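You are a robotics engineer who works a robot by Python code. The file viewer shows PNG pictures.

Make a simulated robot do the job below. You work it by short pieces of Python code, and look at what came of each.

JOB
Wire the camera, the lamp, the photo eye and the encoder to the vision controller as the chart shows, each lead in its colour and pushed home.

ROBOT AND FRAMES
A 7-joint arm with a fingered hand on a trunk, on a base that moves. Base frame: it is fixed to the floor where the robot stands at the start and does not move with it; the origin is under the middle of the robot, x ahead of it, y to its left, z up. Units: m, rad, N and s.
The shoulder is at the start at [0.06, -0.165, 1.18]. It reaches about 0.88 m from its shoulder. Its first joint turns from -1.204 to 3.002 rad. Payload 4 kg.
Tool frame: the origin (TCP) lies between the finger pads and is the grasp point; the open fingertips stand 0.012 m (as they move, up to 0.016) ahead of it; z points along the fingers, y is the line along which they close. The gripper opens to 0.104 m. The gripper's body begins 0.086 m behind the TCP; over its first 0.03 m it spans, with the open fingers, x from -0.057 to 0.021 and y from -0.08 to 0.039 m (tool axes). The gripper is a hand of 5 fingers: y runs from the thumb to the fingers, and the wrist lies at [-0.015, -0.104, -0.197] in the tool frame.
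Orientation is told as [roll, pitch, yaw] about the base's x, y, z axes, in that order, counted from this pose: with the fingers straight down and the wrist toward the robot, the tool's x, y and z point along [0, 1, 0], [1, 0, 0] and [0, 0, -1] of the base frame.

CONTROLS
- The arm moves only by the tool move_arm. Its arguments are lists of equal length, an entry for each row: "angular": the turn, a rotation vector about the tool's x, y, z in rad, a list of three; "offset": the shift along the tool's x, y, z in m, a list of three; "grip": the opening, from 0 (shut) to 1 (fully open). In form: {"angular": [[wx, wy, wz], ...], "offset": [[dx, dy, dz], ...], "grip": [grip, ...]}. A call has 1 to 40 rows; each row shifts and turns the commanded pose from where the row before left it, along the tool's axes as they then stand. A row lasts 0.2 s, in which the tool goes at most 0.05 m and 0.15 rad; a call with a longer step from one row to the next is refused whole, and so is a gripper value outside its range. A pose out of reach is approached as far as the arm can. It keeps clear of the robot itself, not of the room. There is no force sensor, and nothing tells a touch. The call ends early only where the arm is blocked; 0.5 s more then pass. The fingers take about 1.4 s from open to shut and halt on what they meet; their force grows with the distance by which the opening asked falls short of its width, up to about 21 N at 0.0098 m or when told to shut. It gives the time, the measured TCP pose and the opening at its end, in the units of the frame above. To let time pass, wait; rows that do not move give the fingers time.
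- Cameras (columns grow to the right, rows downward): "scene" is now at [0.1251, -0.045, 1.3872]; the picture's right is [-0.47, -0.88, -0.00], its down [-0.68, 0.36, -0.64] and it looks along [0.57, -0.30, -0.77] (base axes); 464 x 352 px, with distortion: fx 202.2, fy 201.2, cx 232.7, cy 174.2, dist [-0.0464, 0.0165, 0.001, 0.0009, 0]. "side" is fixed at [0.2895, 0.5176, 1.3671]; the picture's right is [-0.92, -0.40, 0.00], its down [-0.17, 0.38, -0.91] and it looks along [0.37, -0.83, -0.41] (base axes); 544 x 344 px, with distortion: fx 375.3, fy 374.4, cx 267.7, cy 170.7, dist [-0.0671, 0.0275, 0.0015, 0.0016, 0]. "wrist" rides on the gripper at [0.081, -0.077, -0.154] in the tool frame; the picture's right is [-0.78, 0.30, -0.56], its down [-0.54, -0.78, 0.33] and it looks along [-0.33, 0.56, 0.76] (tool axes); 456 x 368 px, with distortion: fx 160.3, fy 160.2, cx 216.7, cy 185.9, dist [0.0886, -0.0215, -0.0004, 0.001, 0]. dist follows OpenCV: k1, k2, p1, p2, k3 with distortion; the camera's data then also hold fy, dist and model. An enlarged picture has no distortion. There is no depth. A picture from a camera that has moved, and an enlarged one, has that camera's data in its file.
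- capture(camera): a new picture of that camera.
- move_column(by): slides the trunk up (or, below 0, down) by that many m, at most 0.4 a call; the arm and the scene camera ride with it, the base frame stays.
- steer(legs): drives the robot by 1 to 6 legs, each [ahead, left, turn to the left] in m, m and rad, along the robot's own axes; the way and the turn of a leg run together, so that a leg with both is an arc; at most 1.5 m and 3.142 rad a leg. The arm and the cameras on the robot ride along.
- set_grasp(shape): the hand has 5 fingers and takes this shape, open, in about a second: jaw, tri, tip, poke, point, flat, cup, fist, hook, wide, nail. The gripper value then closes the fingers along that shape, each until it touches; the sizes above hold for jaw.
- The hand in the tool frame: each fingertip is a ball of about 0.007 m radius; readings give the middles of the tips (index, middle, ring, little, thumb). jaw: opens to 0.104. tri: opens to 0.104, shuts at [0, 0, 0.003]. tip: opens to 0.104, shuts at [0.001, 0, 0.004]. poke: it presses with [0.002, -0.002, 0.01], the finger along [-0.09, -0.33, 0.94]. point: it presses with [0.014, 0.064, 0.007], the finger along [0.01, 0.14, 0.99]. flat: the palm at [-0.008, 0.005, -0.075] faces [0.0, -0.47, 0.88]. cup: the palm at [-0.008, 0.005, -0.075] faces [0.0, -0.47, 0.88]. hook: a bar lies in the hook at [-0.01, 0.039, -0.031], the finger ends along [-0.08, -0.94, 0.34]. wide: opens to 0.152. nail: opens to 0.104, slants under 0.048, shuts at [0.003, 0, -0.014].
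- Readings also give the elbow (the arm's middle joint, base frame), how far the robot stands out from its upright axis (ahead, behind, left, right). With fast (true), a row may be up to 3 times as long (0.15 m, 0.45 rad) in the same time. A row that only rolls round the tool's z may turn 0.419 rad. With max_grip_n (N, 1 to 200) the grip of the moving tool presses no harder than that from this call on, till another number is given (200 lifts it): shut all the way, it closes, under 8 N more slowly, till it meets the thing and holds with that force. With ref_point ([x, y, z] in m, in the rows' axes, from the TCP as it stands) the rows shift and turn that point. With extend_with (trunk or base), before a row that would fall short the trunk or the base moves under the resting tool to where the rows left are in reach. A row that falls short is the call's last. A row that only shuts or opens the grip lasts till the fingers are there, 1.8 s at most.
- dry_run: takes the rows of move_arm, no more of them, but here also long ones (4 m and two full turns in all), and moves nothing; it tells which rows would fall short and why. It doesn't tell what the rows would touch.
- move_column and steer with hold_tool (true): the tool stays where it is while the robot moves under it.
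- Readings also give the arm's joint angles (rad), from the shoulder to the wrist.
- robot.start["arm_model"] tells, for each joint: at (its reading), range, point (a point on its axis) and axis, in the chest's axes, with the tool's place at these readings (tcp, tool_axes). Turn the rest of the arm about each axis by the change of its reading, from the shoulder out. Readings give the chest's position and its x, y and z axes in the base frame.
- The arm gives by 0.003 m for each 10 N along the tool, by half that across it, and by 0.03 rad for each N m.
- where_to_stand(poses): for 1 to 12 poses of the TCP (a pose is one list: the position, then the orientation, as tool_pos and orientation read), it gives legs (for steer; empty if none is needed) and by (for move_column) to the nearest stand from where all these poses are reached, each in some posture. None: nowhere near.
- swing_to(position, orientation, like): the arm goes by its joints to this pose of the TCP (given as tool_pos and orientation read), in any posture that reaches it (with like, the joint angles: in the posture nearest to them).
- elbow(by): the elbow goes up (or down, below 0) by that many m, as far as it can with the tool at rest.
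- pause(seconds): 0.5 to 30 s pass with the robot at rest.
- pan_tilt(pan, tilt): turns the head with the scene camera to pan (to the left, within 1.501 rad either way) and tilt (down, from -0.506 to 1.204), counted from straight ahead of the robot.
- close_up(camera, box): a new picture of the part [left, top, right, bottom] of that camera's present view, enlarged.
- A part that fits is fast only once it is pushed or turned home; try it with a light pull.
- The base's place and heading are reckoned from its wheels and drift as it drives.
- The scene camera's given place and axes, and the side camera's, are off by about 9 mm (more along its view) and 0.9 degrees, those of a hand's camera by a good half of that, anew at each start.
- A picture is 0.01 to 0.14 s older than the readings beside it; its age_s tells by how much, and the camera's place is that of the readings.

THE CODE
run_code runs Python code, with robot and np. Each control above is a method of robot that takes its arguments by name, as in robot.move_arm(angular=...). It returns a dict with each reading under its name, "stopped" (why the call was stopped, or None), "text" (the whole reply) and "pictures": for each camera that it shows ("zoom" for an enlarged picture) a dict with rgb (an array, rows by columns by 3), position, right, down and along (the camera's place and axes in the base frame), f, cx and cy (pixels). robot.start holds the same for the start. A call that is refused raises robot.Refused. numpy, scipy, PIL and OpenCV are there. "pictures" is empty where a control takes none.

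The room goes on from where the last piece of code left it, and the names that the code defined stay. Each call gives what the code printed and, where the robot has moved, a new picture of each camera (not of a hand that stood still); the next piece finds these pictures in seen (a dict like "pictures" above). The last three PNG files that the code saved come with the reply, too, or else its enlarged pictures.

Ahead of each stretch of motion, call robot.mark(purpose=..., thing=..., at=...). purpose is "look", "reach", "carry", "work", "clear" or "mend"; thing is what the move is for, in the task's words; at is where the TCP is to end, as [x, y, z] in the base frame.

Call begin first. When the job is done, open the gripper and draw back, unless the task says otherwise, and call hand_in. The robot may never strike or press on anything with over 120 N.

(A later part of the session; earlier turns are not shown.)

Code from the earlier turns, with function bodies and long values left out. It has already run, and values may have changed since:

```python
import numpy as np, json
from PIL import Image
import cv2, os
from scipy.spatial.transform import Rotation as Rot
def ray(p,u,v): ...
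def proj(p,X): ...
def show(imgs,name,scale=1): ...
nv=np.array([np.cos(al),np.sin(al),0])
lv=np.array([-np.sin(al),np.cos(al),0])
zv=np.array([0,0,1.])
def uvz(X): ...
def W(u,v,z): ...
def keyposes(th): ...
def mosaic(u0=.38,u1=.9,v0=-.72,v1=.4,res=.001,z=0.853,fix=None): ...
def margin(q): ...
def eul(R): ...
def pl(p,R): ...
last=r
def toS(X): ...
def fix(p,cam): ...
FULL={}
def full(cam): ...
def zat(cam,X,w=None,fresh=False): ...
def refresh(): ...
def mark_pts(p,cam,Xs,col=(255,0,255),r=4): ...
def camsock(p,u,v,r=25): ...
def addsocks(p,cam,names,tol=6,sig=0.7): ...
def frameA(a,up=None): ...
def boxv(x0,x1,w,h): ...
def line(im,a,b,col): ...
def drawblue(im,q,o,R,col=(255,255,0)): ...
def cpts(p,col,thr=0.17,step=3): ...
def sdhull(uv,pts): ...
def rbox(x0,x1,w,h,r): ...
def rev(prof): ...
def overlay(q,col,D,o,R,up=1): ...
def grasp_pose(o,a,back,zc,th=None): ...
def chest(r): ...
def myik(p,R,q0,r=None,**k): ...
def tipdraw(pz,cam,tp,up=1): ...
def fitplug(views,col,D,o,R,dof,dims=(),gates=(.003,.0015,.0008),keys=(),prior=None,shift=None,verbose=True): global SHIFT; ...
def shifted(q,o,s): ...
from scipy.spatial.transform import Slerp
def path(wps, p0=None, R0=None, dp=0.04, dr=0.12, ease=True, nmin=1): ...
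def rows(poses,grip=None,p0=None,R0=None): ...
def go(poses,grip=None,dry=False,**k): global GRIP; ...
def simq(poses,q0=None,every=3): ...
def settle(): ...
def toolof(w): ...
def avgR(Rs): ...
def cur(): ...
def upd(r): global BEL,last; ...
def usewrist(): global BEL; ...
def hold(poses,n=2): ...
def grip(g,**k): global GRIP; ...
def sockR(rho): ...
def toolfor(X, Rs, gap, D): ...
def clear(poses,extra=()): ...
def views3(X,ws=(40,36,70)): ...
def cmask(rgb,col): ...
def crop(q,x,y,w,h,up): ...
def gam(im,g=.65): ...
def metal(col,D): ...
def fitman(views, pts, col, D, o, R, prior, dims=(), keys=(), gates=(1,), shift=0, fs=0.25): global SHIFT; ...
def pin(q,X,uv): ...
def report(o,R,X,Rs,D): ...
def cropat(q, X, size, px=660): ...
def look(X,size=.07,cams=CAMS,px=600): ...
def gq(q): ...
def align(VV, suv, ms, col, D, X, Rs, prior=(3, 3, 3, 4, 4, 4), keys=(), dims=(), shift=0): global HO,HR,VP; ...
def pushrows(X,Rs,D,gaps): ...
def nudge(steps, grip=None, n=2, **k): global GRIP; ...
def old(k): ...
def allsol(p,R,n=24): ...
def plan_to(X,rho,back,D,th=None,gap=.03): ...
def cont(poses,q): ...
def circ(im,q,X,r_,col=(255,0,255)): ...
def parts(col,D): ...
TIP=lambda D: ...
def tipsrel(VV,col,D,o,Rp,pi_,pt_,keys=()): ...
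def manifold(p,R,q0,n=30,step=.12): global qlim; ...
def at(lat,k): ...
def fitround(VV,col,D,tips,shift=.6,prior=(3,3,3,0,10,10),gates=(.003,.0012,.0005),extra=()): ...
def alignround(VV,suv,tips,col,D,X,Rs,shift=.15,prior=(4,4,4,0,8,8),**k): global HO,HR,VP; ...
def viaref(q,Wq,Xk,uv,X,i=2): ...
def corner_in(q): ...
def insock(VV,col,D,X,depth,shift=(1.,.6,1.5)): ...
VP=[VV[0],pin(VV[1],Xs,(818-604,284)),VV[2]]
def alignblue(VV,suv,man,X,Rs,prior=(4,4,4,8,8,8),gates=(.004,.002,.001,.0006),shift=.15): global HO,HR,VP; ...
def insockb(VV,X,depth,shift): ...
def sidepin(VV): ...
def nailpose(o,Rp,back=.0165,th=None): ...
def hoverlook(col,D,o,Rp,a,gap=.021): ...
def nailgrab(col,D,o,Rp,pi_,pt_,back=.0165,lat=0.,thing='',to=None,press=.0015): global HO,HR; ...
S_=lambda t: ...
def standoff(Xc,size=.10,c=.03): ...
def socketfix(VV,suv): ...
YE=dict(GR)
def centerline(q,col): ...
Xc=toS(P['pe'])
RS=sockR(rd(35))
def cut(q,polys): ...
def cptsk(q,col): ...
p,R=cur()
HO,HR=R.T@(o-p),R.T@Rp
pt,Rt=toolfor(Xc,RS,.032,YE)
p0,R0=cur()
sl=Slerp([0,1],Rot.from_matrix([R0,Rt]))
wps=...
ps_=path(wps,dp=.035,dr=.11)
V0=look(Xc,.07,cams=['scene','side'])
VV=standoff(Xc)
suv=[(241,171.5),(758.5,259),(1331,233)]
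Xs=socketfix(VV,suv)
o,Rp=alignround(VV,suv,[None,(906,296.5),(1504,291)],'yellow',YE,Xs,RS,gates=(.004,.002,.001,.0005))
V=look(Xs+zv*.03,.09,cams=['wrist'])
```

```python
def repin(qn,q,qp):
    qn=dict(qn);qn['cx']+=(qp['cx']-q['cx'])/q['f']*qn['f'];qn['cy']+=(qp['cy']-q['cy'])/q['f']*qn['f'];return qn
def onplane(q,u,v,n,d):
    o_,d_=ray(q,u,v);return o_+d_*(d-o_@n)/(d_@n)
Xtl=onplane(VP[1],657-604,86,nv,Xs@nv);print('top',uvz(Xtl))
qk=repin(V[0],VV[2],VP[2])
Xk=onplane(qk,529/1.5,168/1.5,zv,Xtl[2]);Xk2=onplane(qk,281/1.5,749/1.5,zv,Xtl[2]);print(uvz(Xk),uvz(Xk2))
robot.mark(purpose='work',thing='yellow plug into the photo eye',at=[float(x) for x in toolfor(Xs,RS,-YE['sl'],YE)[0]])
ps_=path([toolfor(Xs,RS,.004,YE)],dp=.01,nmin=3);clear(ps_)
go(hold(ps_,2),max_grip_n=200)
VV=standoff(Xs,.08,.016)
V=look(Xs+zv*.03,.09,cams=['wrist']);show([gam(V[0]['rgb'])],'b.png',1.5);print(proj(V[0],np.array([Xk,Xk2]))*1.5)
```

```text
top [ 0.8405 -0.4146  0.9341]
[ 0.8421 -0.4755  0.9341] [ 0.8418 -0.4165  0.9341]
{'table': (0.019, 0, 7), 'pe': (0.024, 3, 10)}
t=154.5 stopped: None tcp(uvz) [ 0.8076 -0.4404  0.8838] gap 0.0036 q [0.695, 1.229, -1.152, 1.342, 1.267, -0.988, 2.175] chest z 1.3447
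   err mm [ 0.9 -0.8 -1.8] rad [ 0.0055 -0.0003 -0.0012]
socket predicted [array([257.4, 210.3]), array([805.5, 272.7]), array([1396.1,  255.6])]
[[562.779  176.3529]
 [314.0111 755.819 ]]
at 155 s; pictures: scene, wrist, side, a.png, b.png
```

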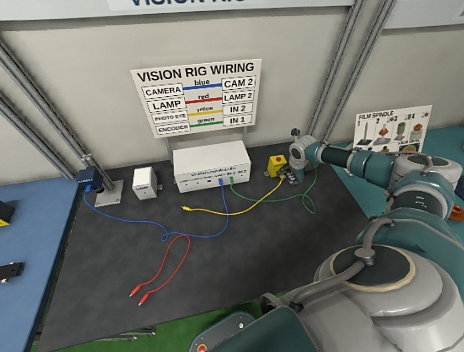

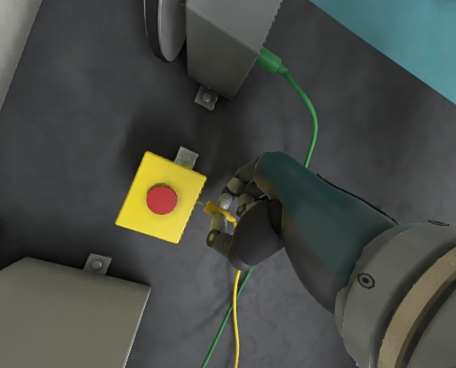

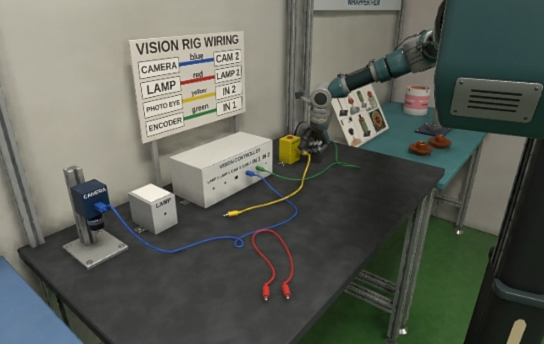

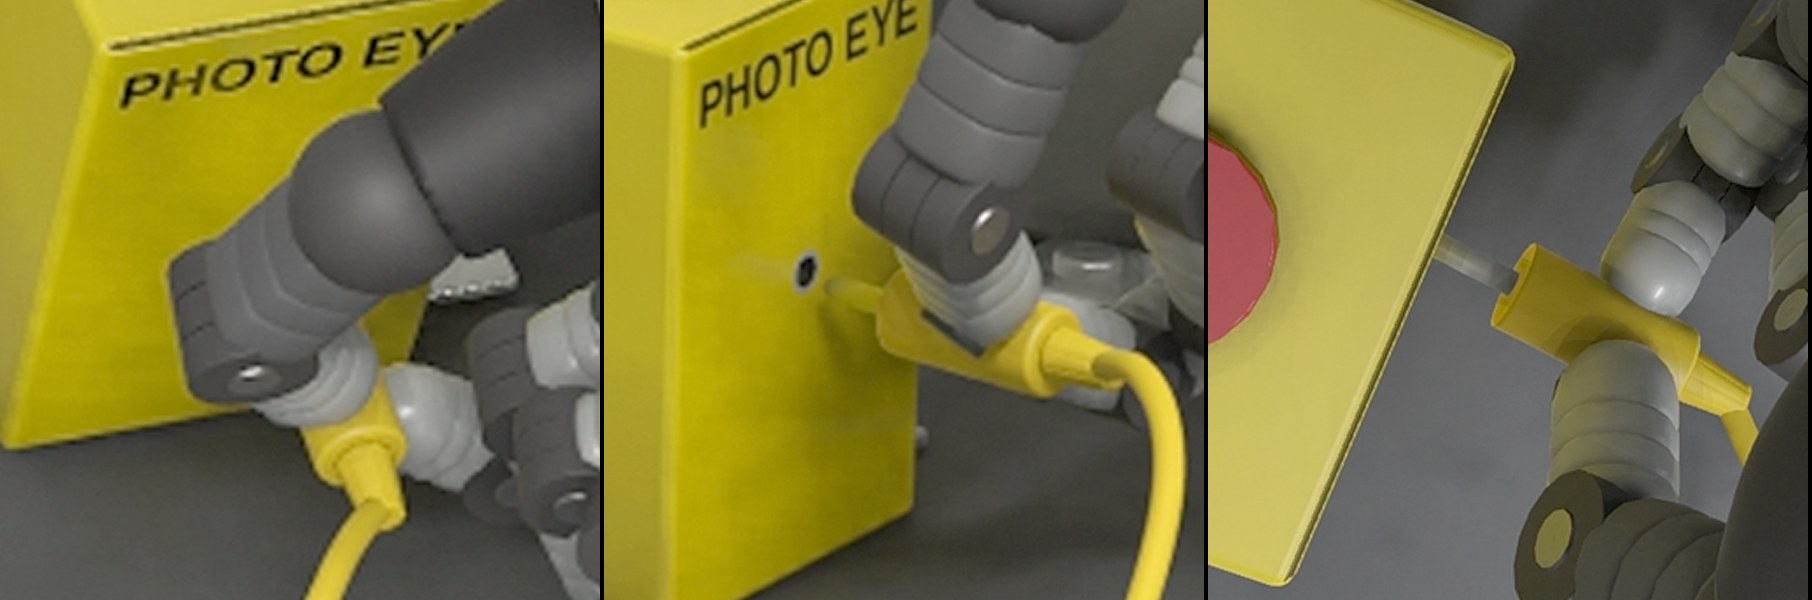

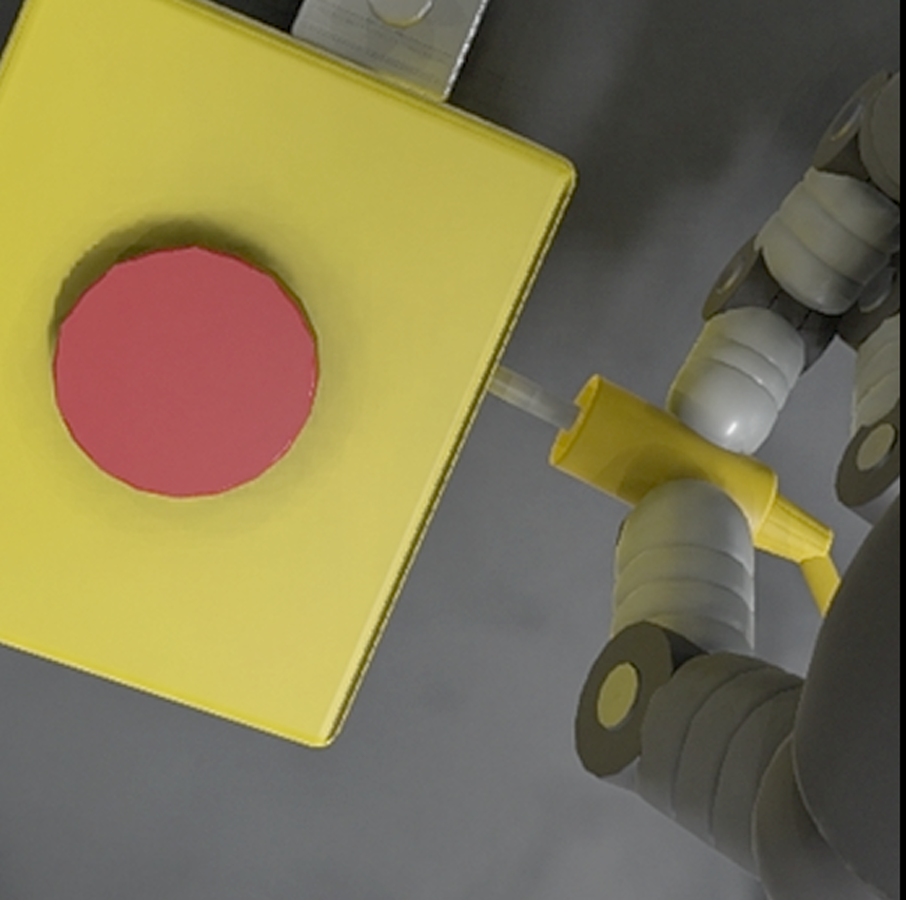

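```python
Xb=onplane(VP[0],42,354,nv,Xs@nv);Xp=onplane(VP[0],119,39,nv,Xs@nv)
print(proj(VV[0],np.array([Xb,Xp])))
s0=(viaref(VV[0],VV[0],Xb,(8,447),Xs,0)+viaref(VV[0],VV[0],Xp,(109,49),Xs,0))/2
s2=(viaref(VV[2],V[0],Xk,(570/1.5,168/1.5),Xs)+viaref(VV[2],V[0],Xk2,(326/1.5,742/1.5),Xs))/2
print(s0,s2)
suv=[tuple(s0),(806,272),tuple(s2)]
o,Rp=alignround(VV,suv,[None,(824,286),None],'yellow',YE,Xs,RS,shift=.25,prior=(3,3,3,0,3,3),gates=(.003,.0015,.0008,.0005))
Z=look(Xs-nv*.006,.03,cams=['side']);show([gam(Z[0]['rgb'])],'b.png')
```

```text
[[  6.0244 440.7212]
 [103.401   43.0196]]
[261.1835 216.4163] [1403.99   246.544]
fit [(136, 0.26), (140, 0.17), (202, 0.2)] sd [0.19 0.24 0.21 0.26 0.29] shift [[0.3, 0.1], [-0.2, 0.1], [-0.1, 0.1]]
in hand [ 0.0193 -0.0015 -0.0065] axis [0.9801 0.0094 0.1982] theta 11.4 yaw 0.5
tip rel. socket (along,left,up) mm [-2.48 -1.58 -1.76] axis yaw/pitch deg [-4.6 -0.8] rot err [ 0.3  0.8 -4.6]
at 155 s; pictures: fit.png, b.png
```

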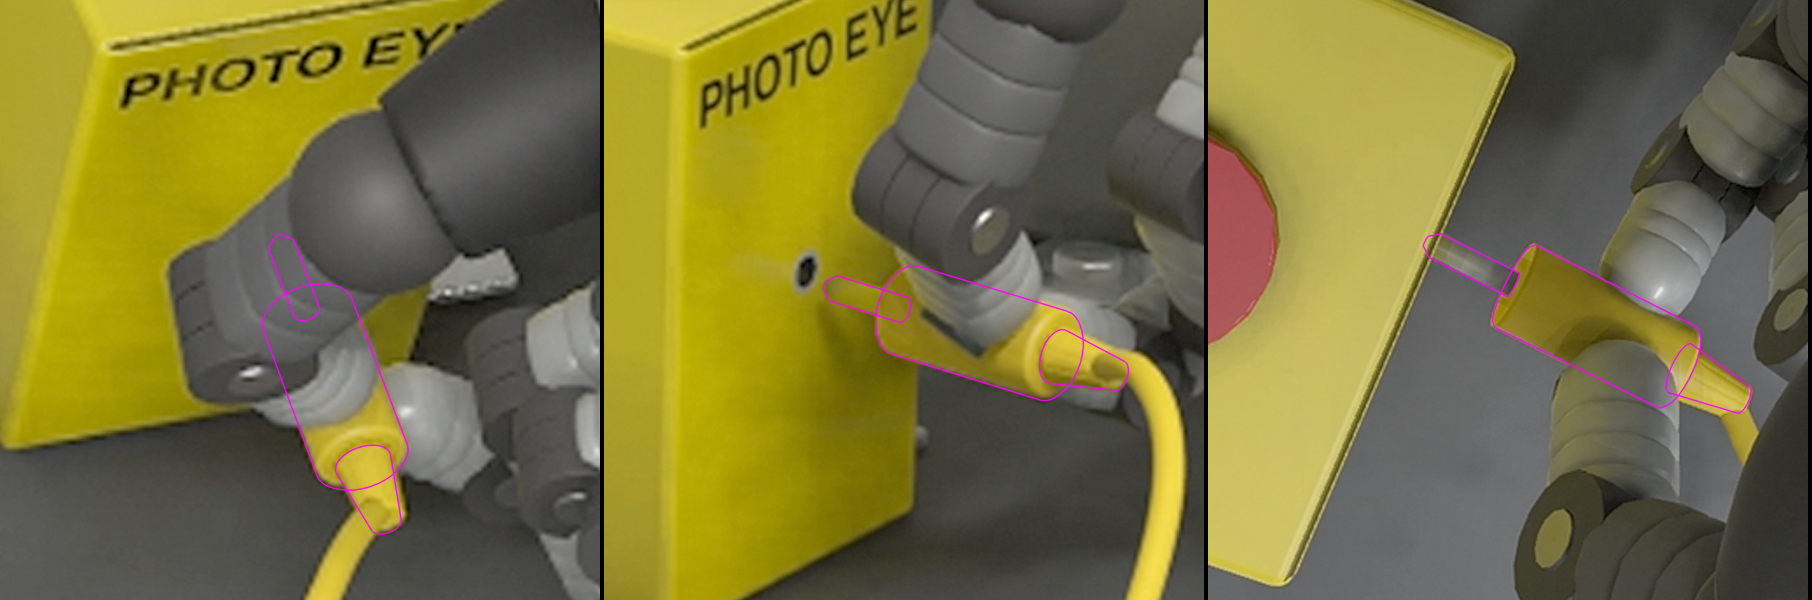

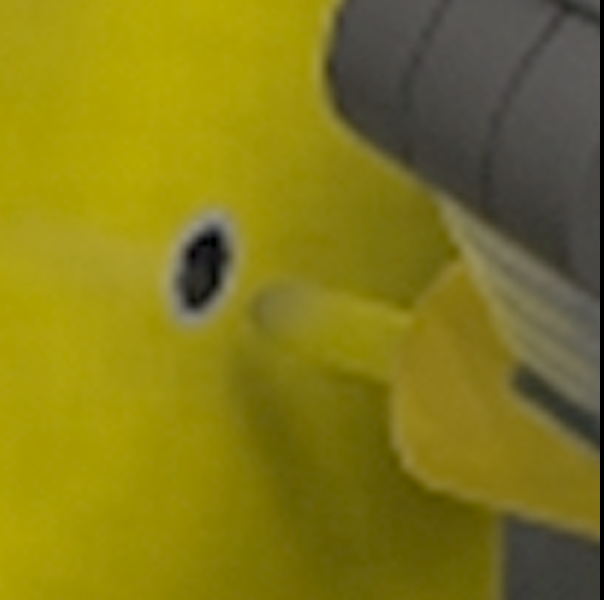

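```python
Wk=V[0]
go(hold(path([toolfor(Xs,RS,.0025,YE)],nmin=2),2))
VV=standoff(Xs,.08,.016)
V=look(Xs+zv*.03,.09,cams=['wrist']);show([gam(V[0]['rgb'])],'b.png',1.5);print(proj(V[0],np.array([Xk,Xk2]))*1.5)
```

```text
t=155.4 stopped: None tcp(uvz) [ 0.8071 -0.4405  0.8852] gap 0.0036 q [0.689, 1.236, -1.15, 1.342, 1.269, -0.962, 2.091] chest z 1.3447
   err mm [0.1 0.8 0.1] rad [-0.0016 -0.0021 -0.0029]
socket predicted [array([257.4, 210.3]), array([805.5, 272.7]), array([1400.4,  246.3])]
[[585.5805 182.6036]
 [291.9006 742.3314]]
at 155 s; pictures: scene, wrist, side, a.png, b.png
```

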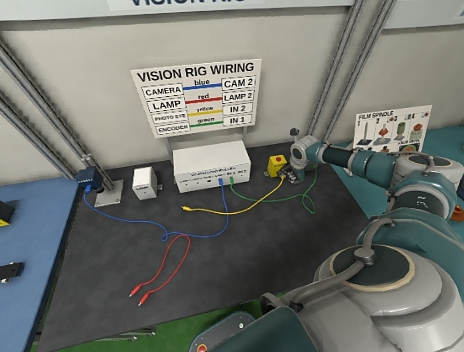

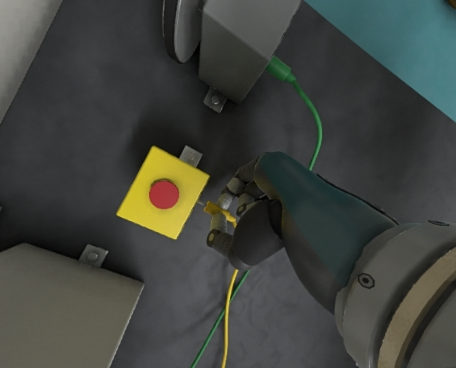

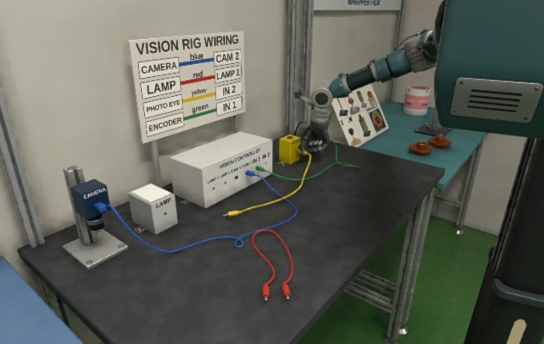

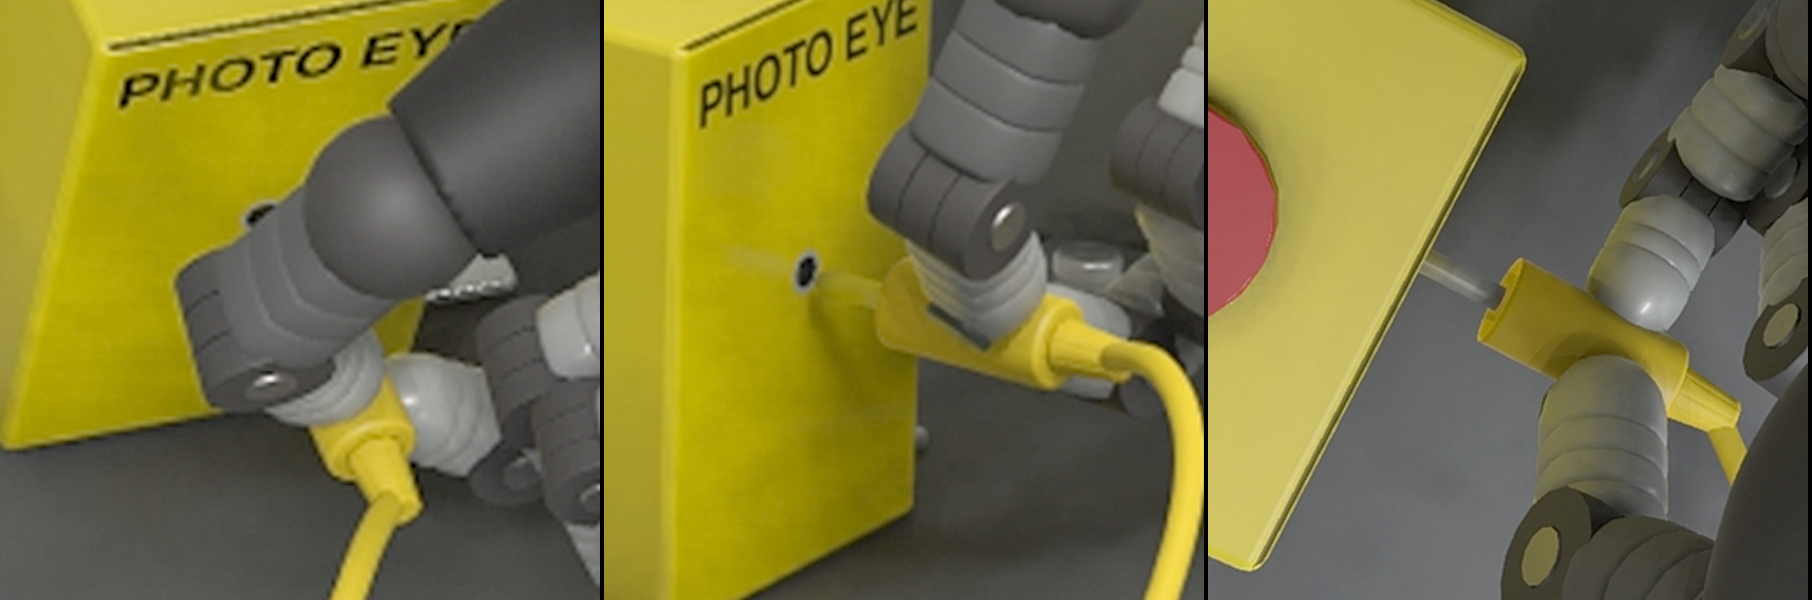

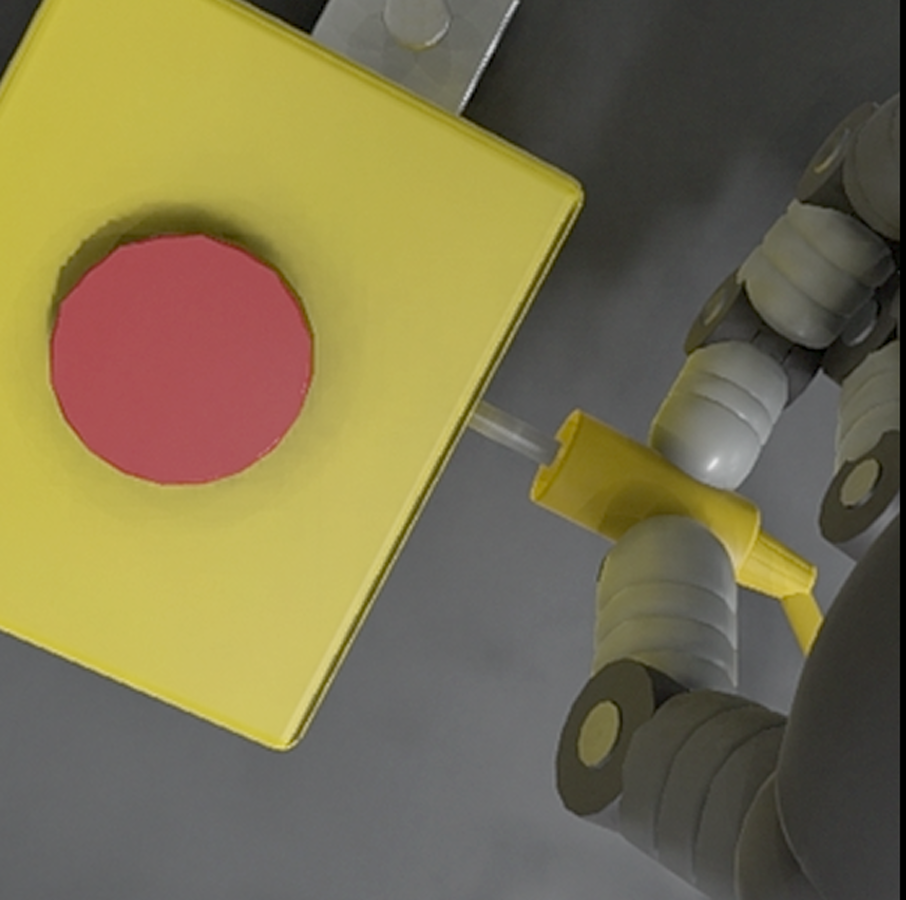

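```python
s2=(viaref(VV[2],V[0],Xk,(577/1.5,191/1.5),Xs)+viaref(VV[2],V[0],Xk2,(288/1.5,745/1.5),Xs))/2
suv=[(261.5,216.5),(806,272),tuple(s2)]
o,Rp=alignround(VV,suv,[None,(820,278),None],'yellow',YE,Xs,RS,shift=.25,prior=(2,2,2,0,2,2),gates=(.002,.001,.0005))
dS=(np.array(suv[1])-[604,0]-proj(VV[1],Xs)[0])*8/7
tip=o+Rp[:,0]*YE['sl'];e=(tip-Xs);e-=nv*(e@nv)
if np.linalg.norm(e)<.0009:
    go(hold(pushrows(Xs,RS,YE,[.0015,0,-.0015,-.0035,-.0055,-.008,-.0105])),max_grip_n=200)
    VV=sidepin(look(Xs-nv*.012,.07));show([gam(q['rgb']) for q in VV],'a.png')
    insock(VV,'yellow',YE,Xs,.0095,shift=(1.5,.1,1.5))
```

```text
fit [(95, 0.23), (141, 0.18), (212, 0.24)] sd [0.19 0.25 0.21 0.28 0.34] shift [[0.0, 0.1], [-0.1, 0.1], [0.1, -0.1]]
in hand [ 0.0198 -0.0003 -0.0064] axis [0.9807 0.0163 0.195 ] theta 11.2 yaw 0.9
tip rel. socket (along,left,up) mm [-2.2  -0.36 -0.49] axis yaw/pitch deg [-0.6  0.1] rot err [-0.1 -0.1 -0.6]
t=157.3 stopped: None tcp(uvz) [ 0.8178 -0.441   0.8839] gap 0.0034 q [0.709, 1.201, -1.141, 1.283, 1.279, -0.979, 2.042] chest z 1.3455
   err mm [-2.   0.  -1.8] rad [-0.001   0.0028 -0.0009]
fit [(134, 0.36), (151, 0.35), (227, 0.37)] sd [0.33 0.27 0.23 0.58 0.49] shift [[1.1, 0.9], [0.0, 0.0], [-0.2, 0.2]]
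body front to face mm 6.3 yaw/pitch deg [0.7 3.4]
at 157 s; pictures: scene, wrist, side, a.png, fit.png
```

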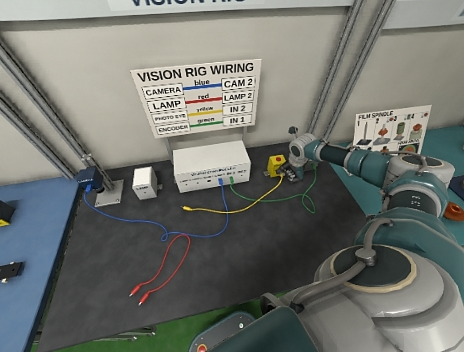

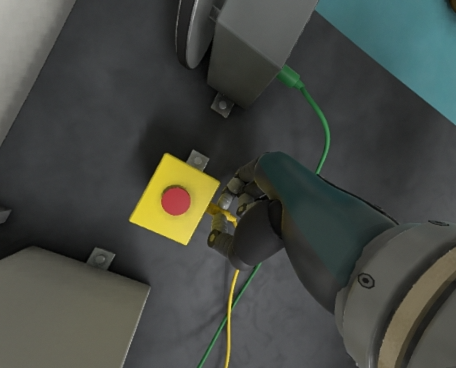

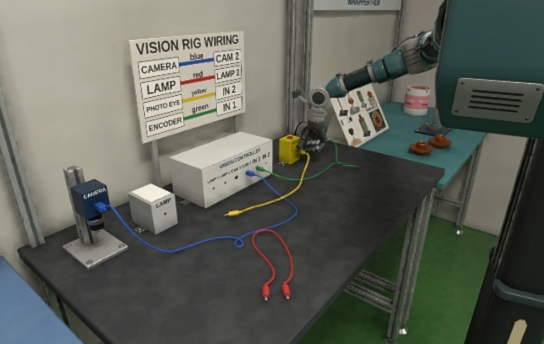

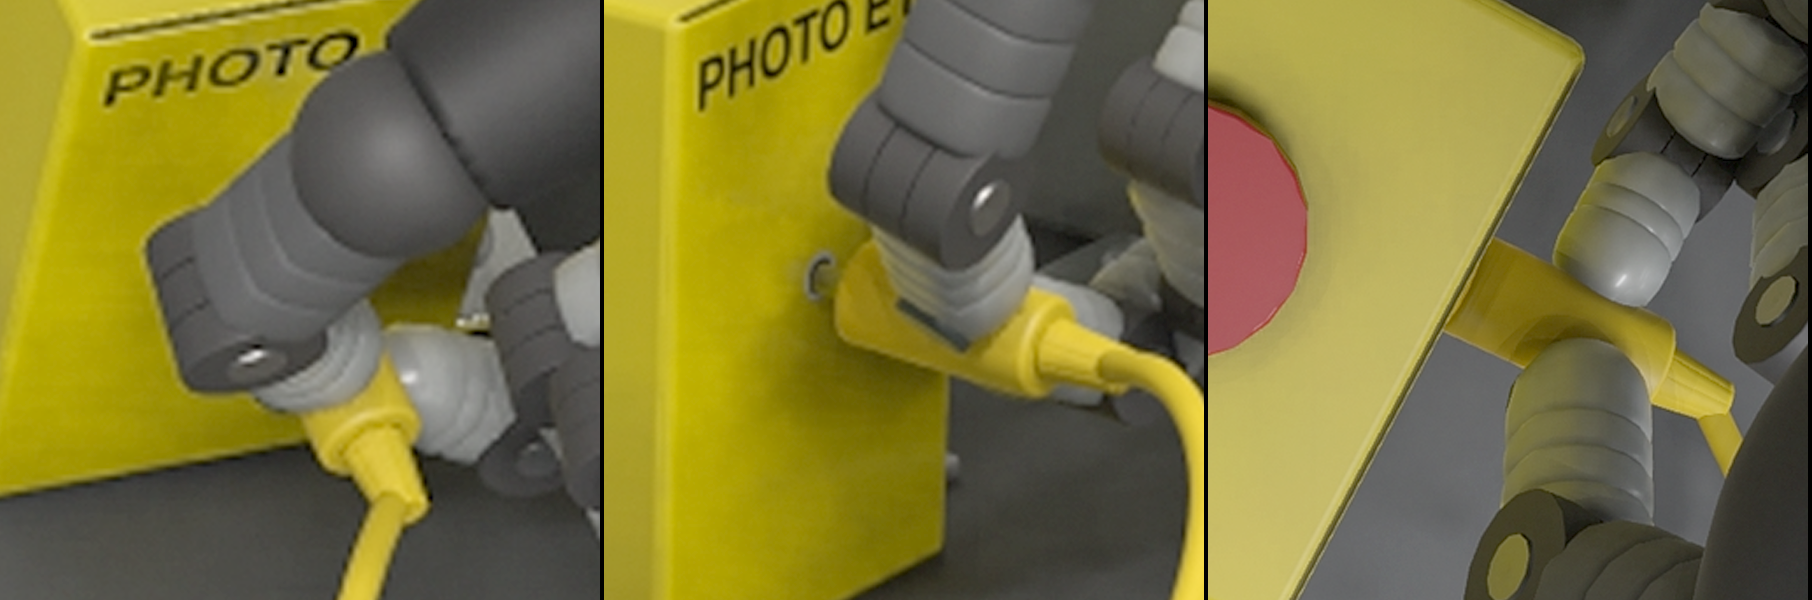

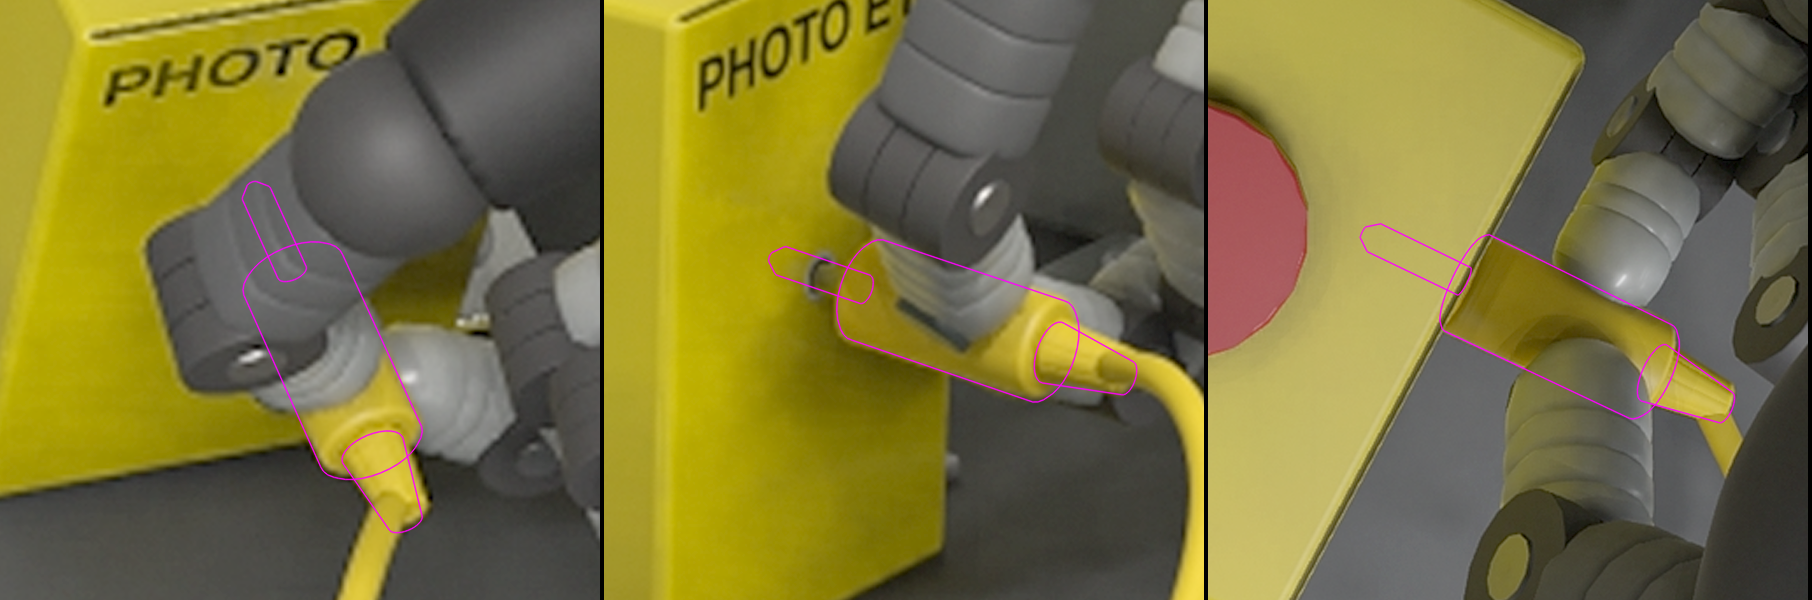

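```python
nudge([nv*.001+zv*.0014+lv*.0003,nv*.0025+zv*.0007+lv*.0002,nv*.003+zv*.0005+lv*.0002,nv*.003+zv*.0003+lv*.0002,nv*.0025+zv*.0002],n=2)
VV=sidepin(look(Xs-nv*.012,.07));show([gam(q['rgb']) for q in VV],'a.png')
insock(VV,'yellow',YE,Xs,.012,shift=(1.5,.1,1.5));print(last['fingertips'][0],last['fingertips'][4])
```

```text
t=158.8 stopped: None tcp(uvz) [ 0.826  -0.4416  0.8856] gap 0.003 q [0.73, 1.175, -1.134, 1.243, 1.279, -1.005, 2.021] chest z 1.3449
fit [(103, 0.35), (135, 0.38), (187, 0.41)] sd [0.33 0.28 0.23 0.57 0.43] shift [[1.3, 2.7], [-0.0, 0.0], [-0.6, 0.3]]
body front to face mm -0.3 yaw/pitch deg [3.1 0.4]
[0.0025, 0.0086, -0.0128] [0.0009, -0.0118, -0.0144]
at 159 s; pictures: scene, wrist, side, a.png, fit.png
```

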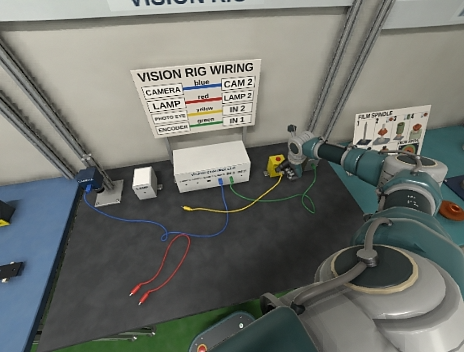

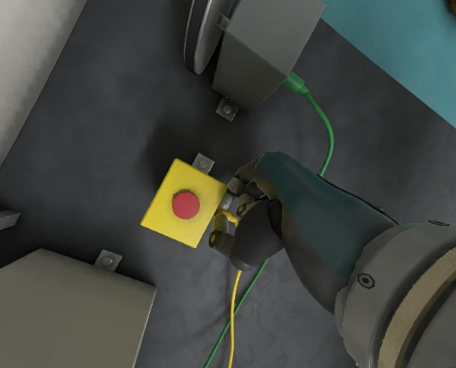

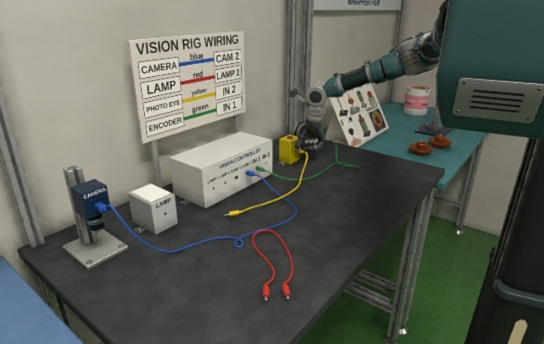

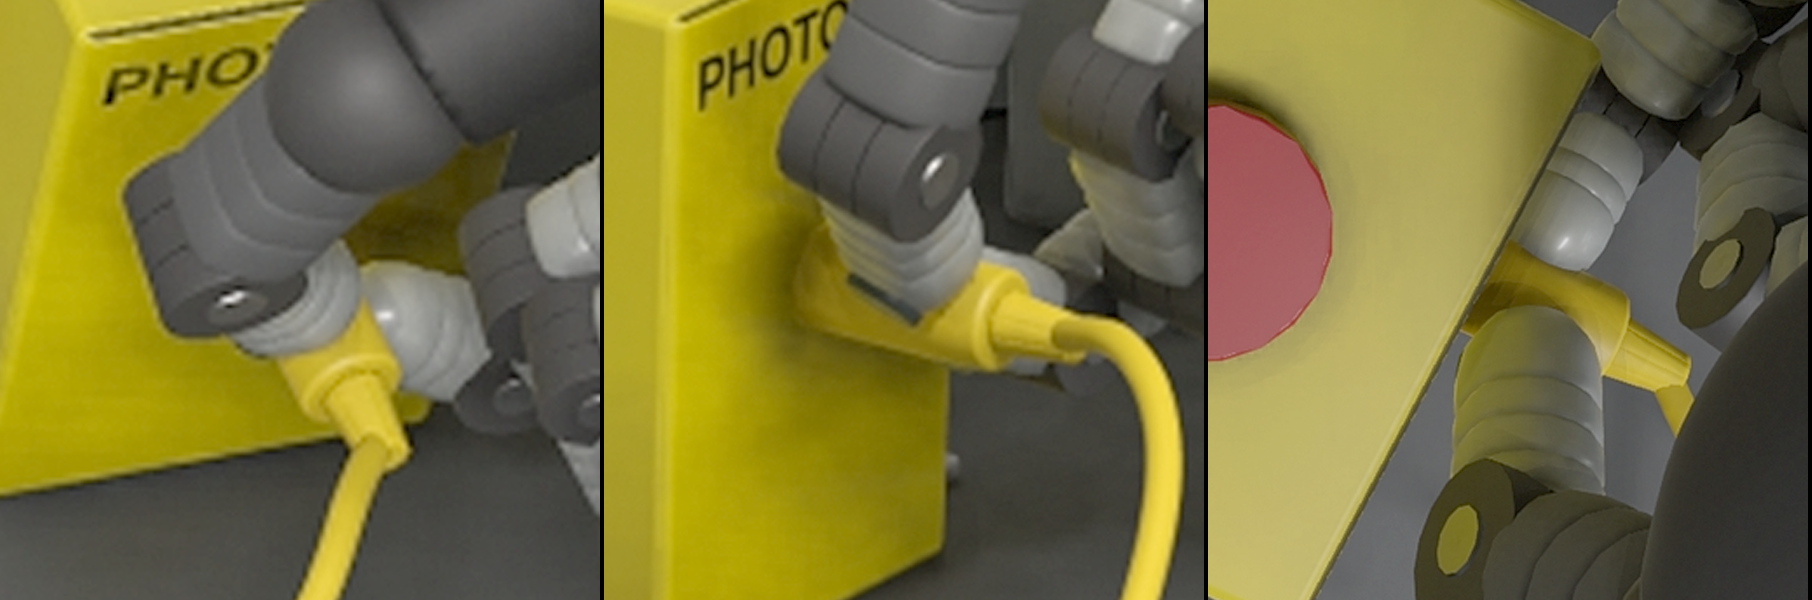

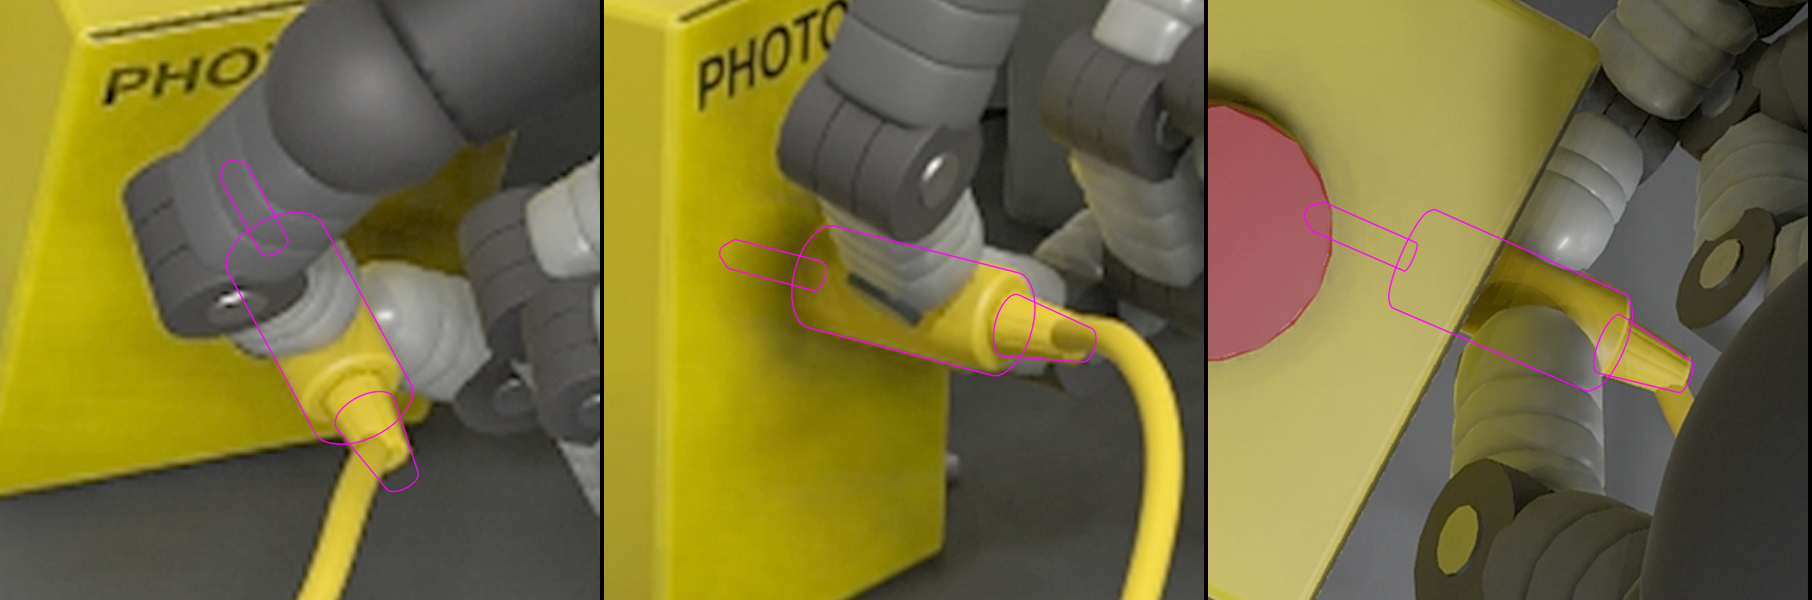

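```python
nudge([-nv*.004-zv*.0005,-nv*.004-zv*.0005,-nv*.003-zv*.0003],n=2)
VV=sidepin(look(Xs-nv*.012,.07));show([gam(q['rgb']) for q in VV],'a.png')
insock(VV,'yellow',YE,Xs,.013,shift=(1.5,.1,1.5));print(last['fingertips'][0],last['fingertips'][4])
```

```text
t=159.9 stopped: None tcp(uvz) [ 0.8226 -0.4399  0.8869] gap 0.0028 q [0.712, 1.201, -1.133, 1.286, 1.274, -0.988, 2.047] chest z 1.3457
fit [(103, 0.37), (136, 0.41), (187, 0.39)] sd [0.34 0.28 0.23 0.57 0.46] shift [[1.5, 2.6], [-0.0, 0.0], [0.7, 1.4]]
body front to face mm -0.3 yaw/pitch deg [ 0.3 -1. ]
[0.0025, 0.0086, -0.0128] [0.0028, -0.011, -0.0149]
at 160 s; pictures: scene, wrist, side, a.png, fit.png
```

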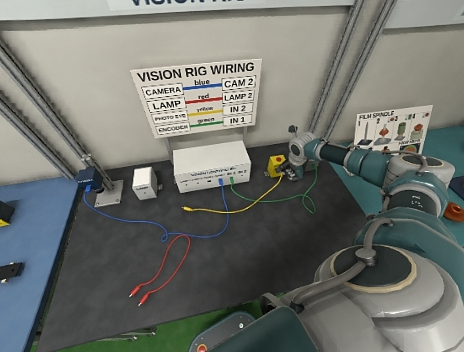

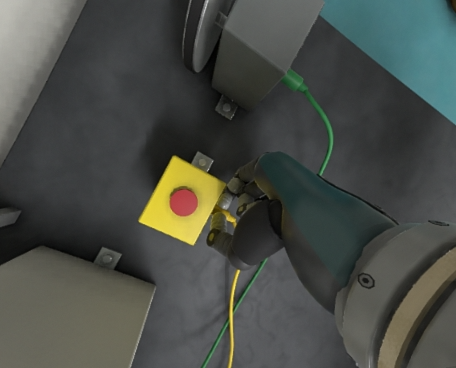

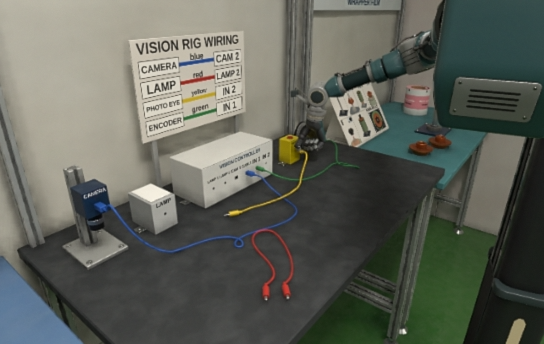

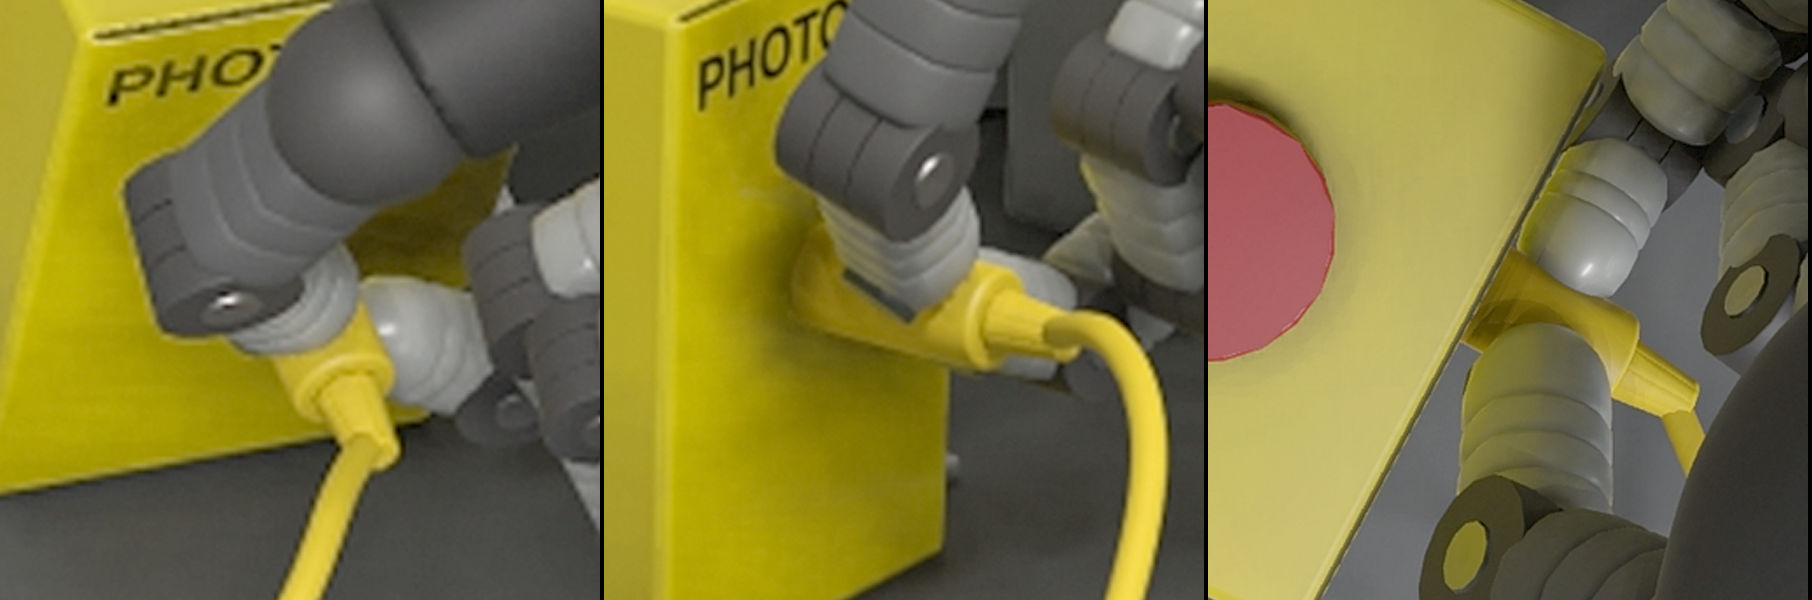

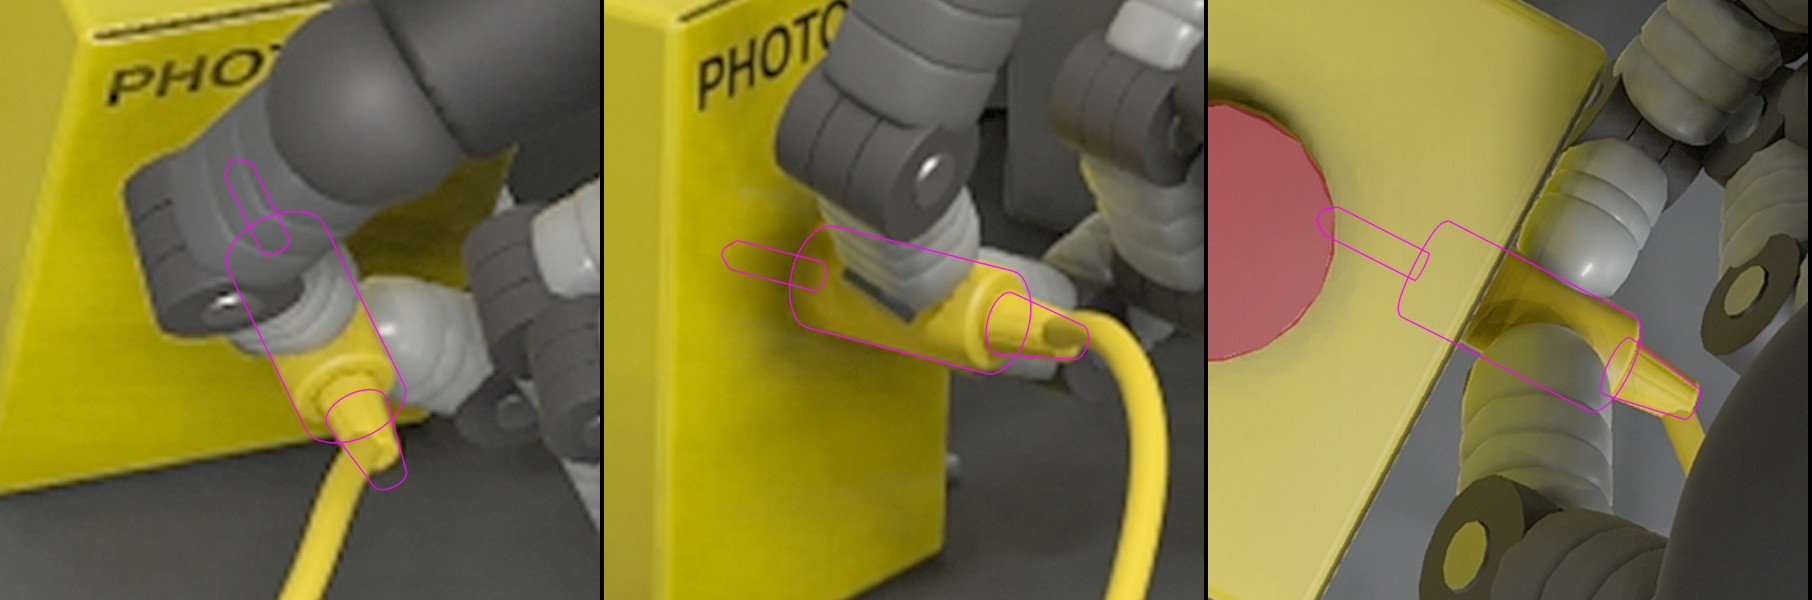

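```python
Image.fromarray(gam(mosaic(fix=fix))).save('m.png')
f=fix(FULL['scene'],'scene');X=onplane(f,187,209,zv,.857);print(uvz(X))
V=look(X,.09,cams=['scene','side']);show([gam(q['rgb']) for q in V],'a.png')
```

```text
[ 0.753  -0.0407  0.857 ]
at 160 s; pictures: m.png, a.png
```

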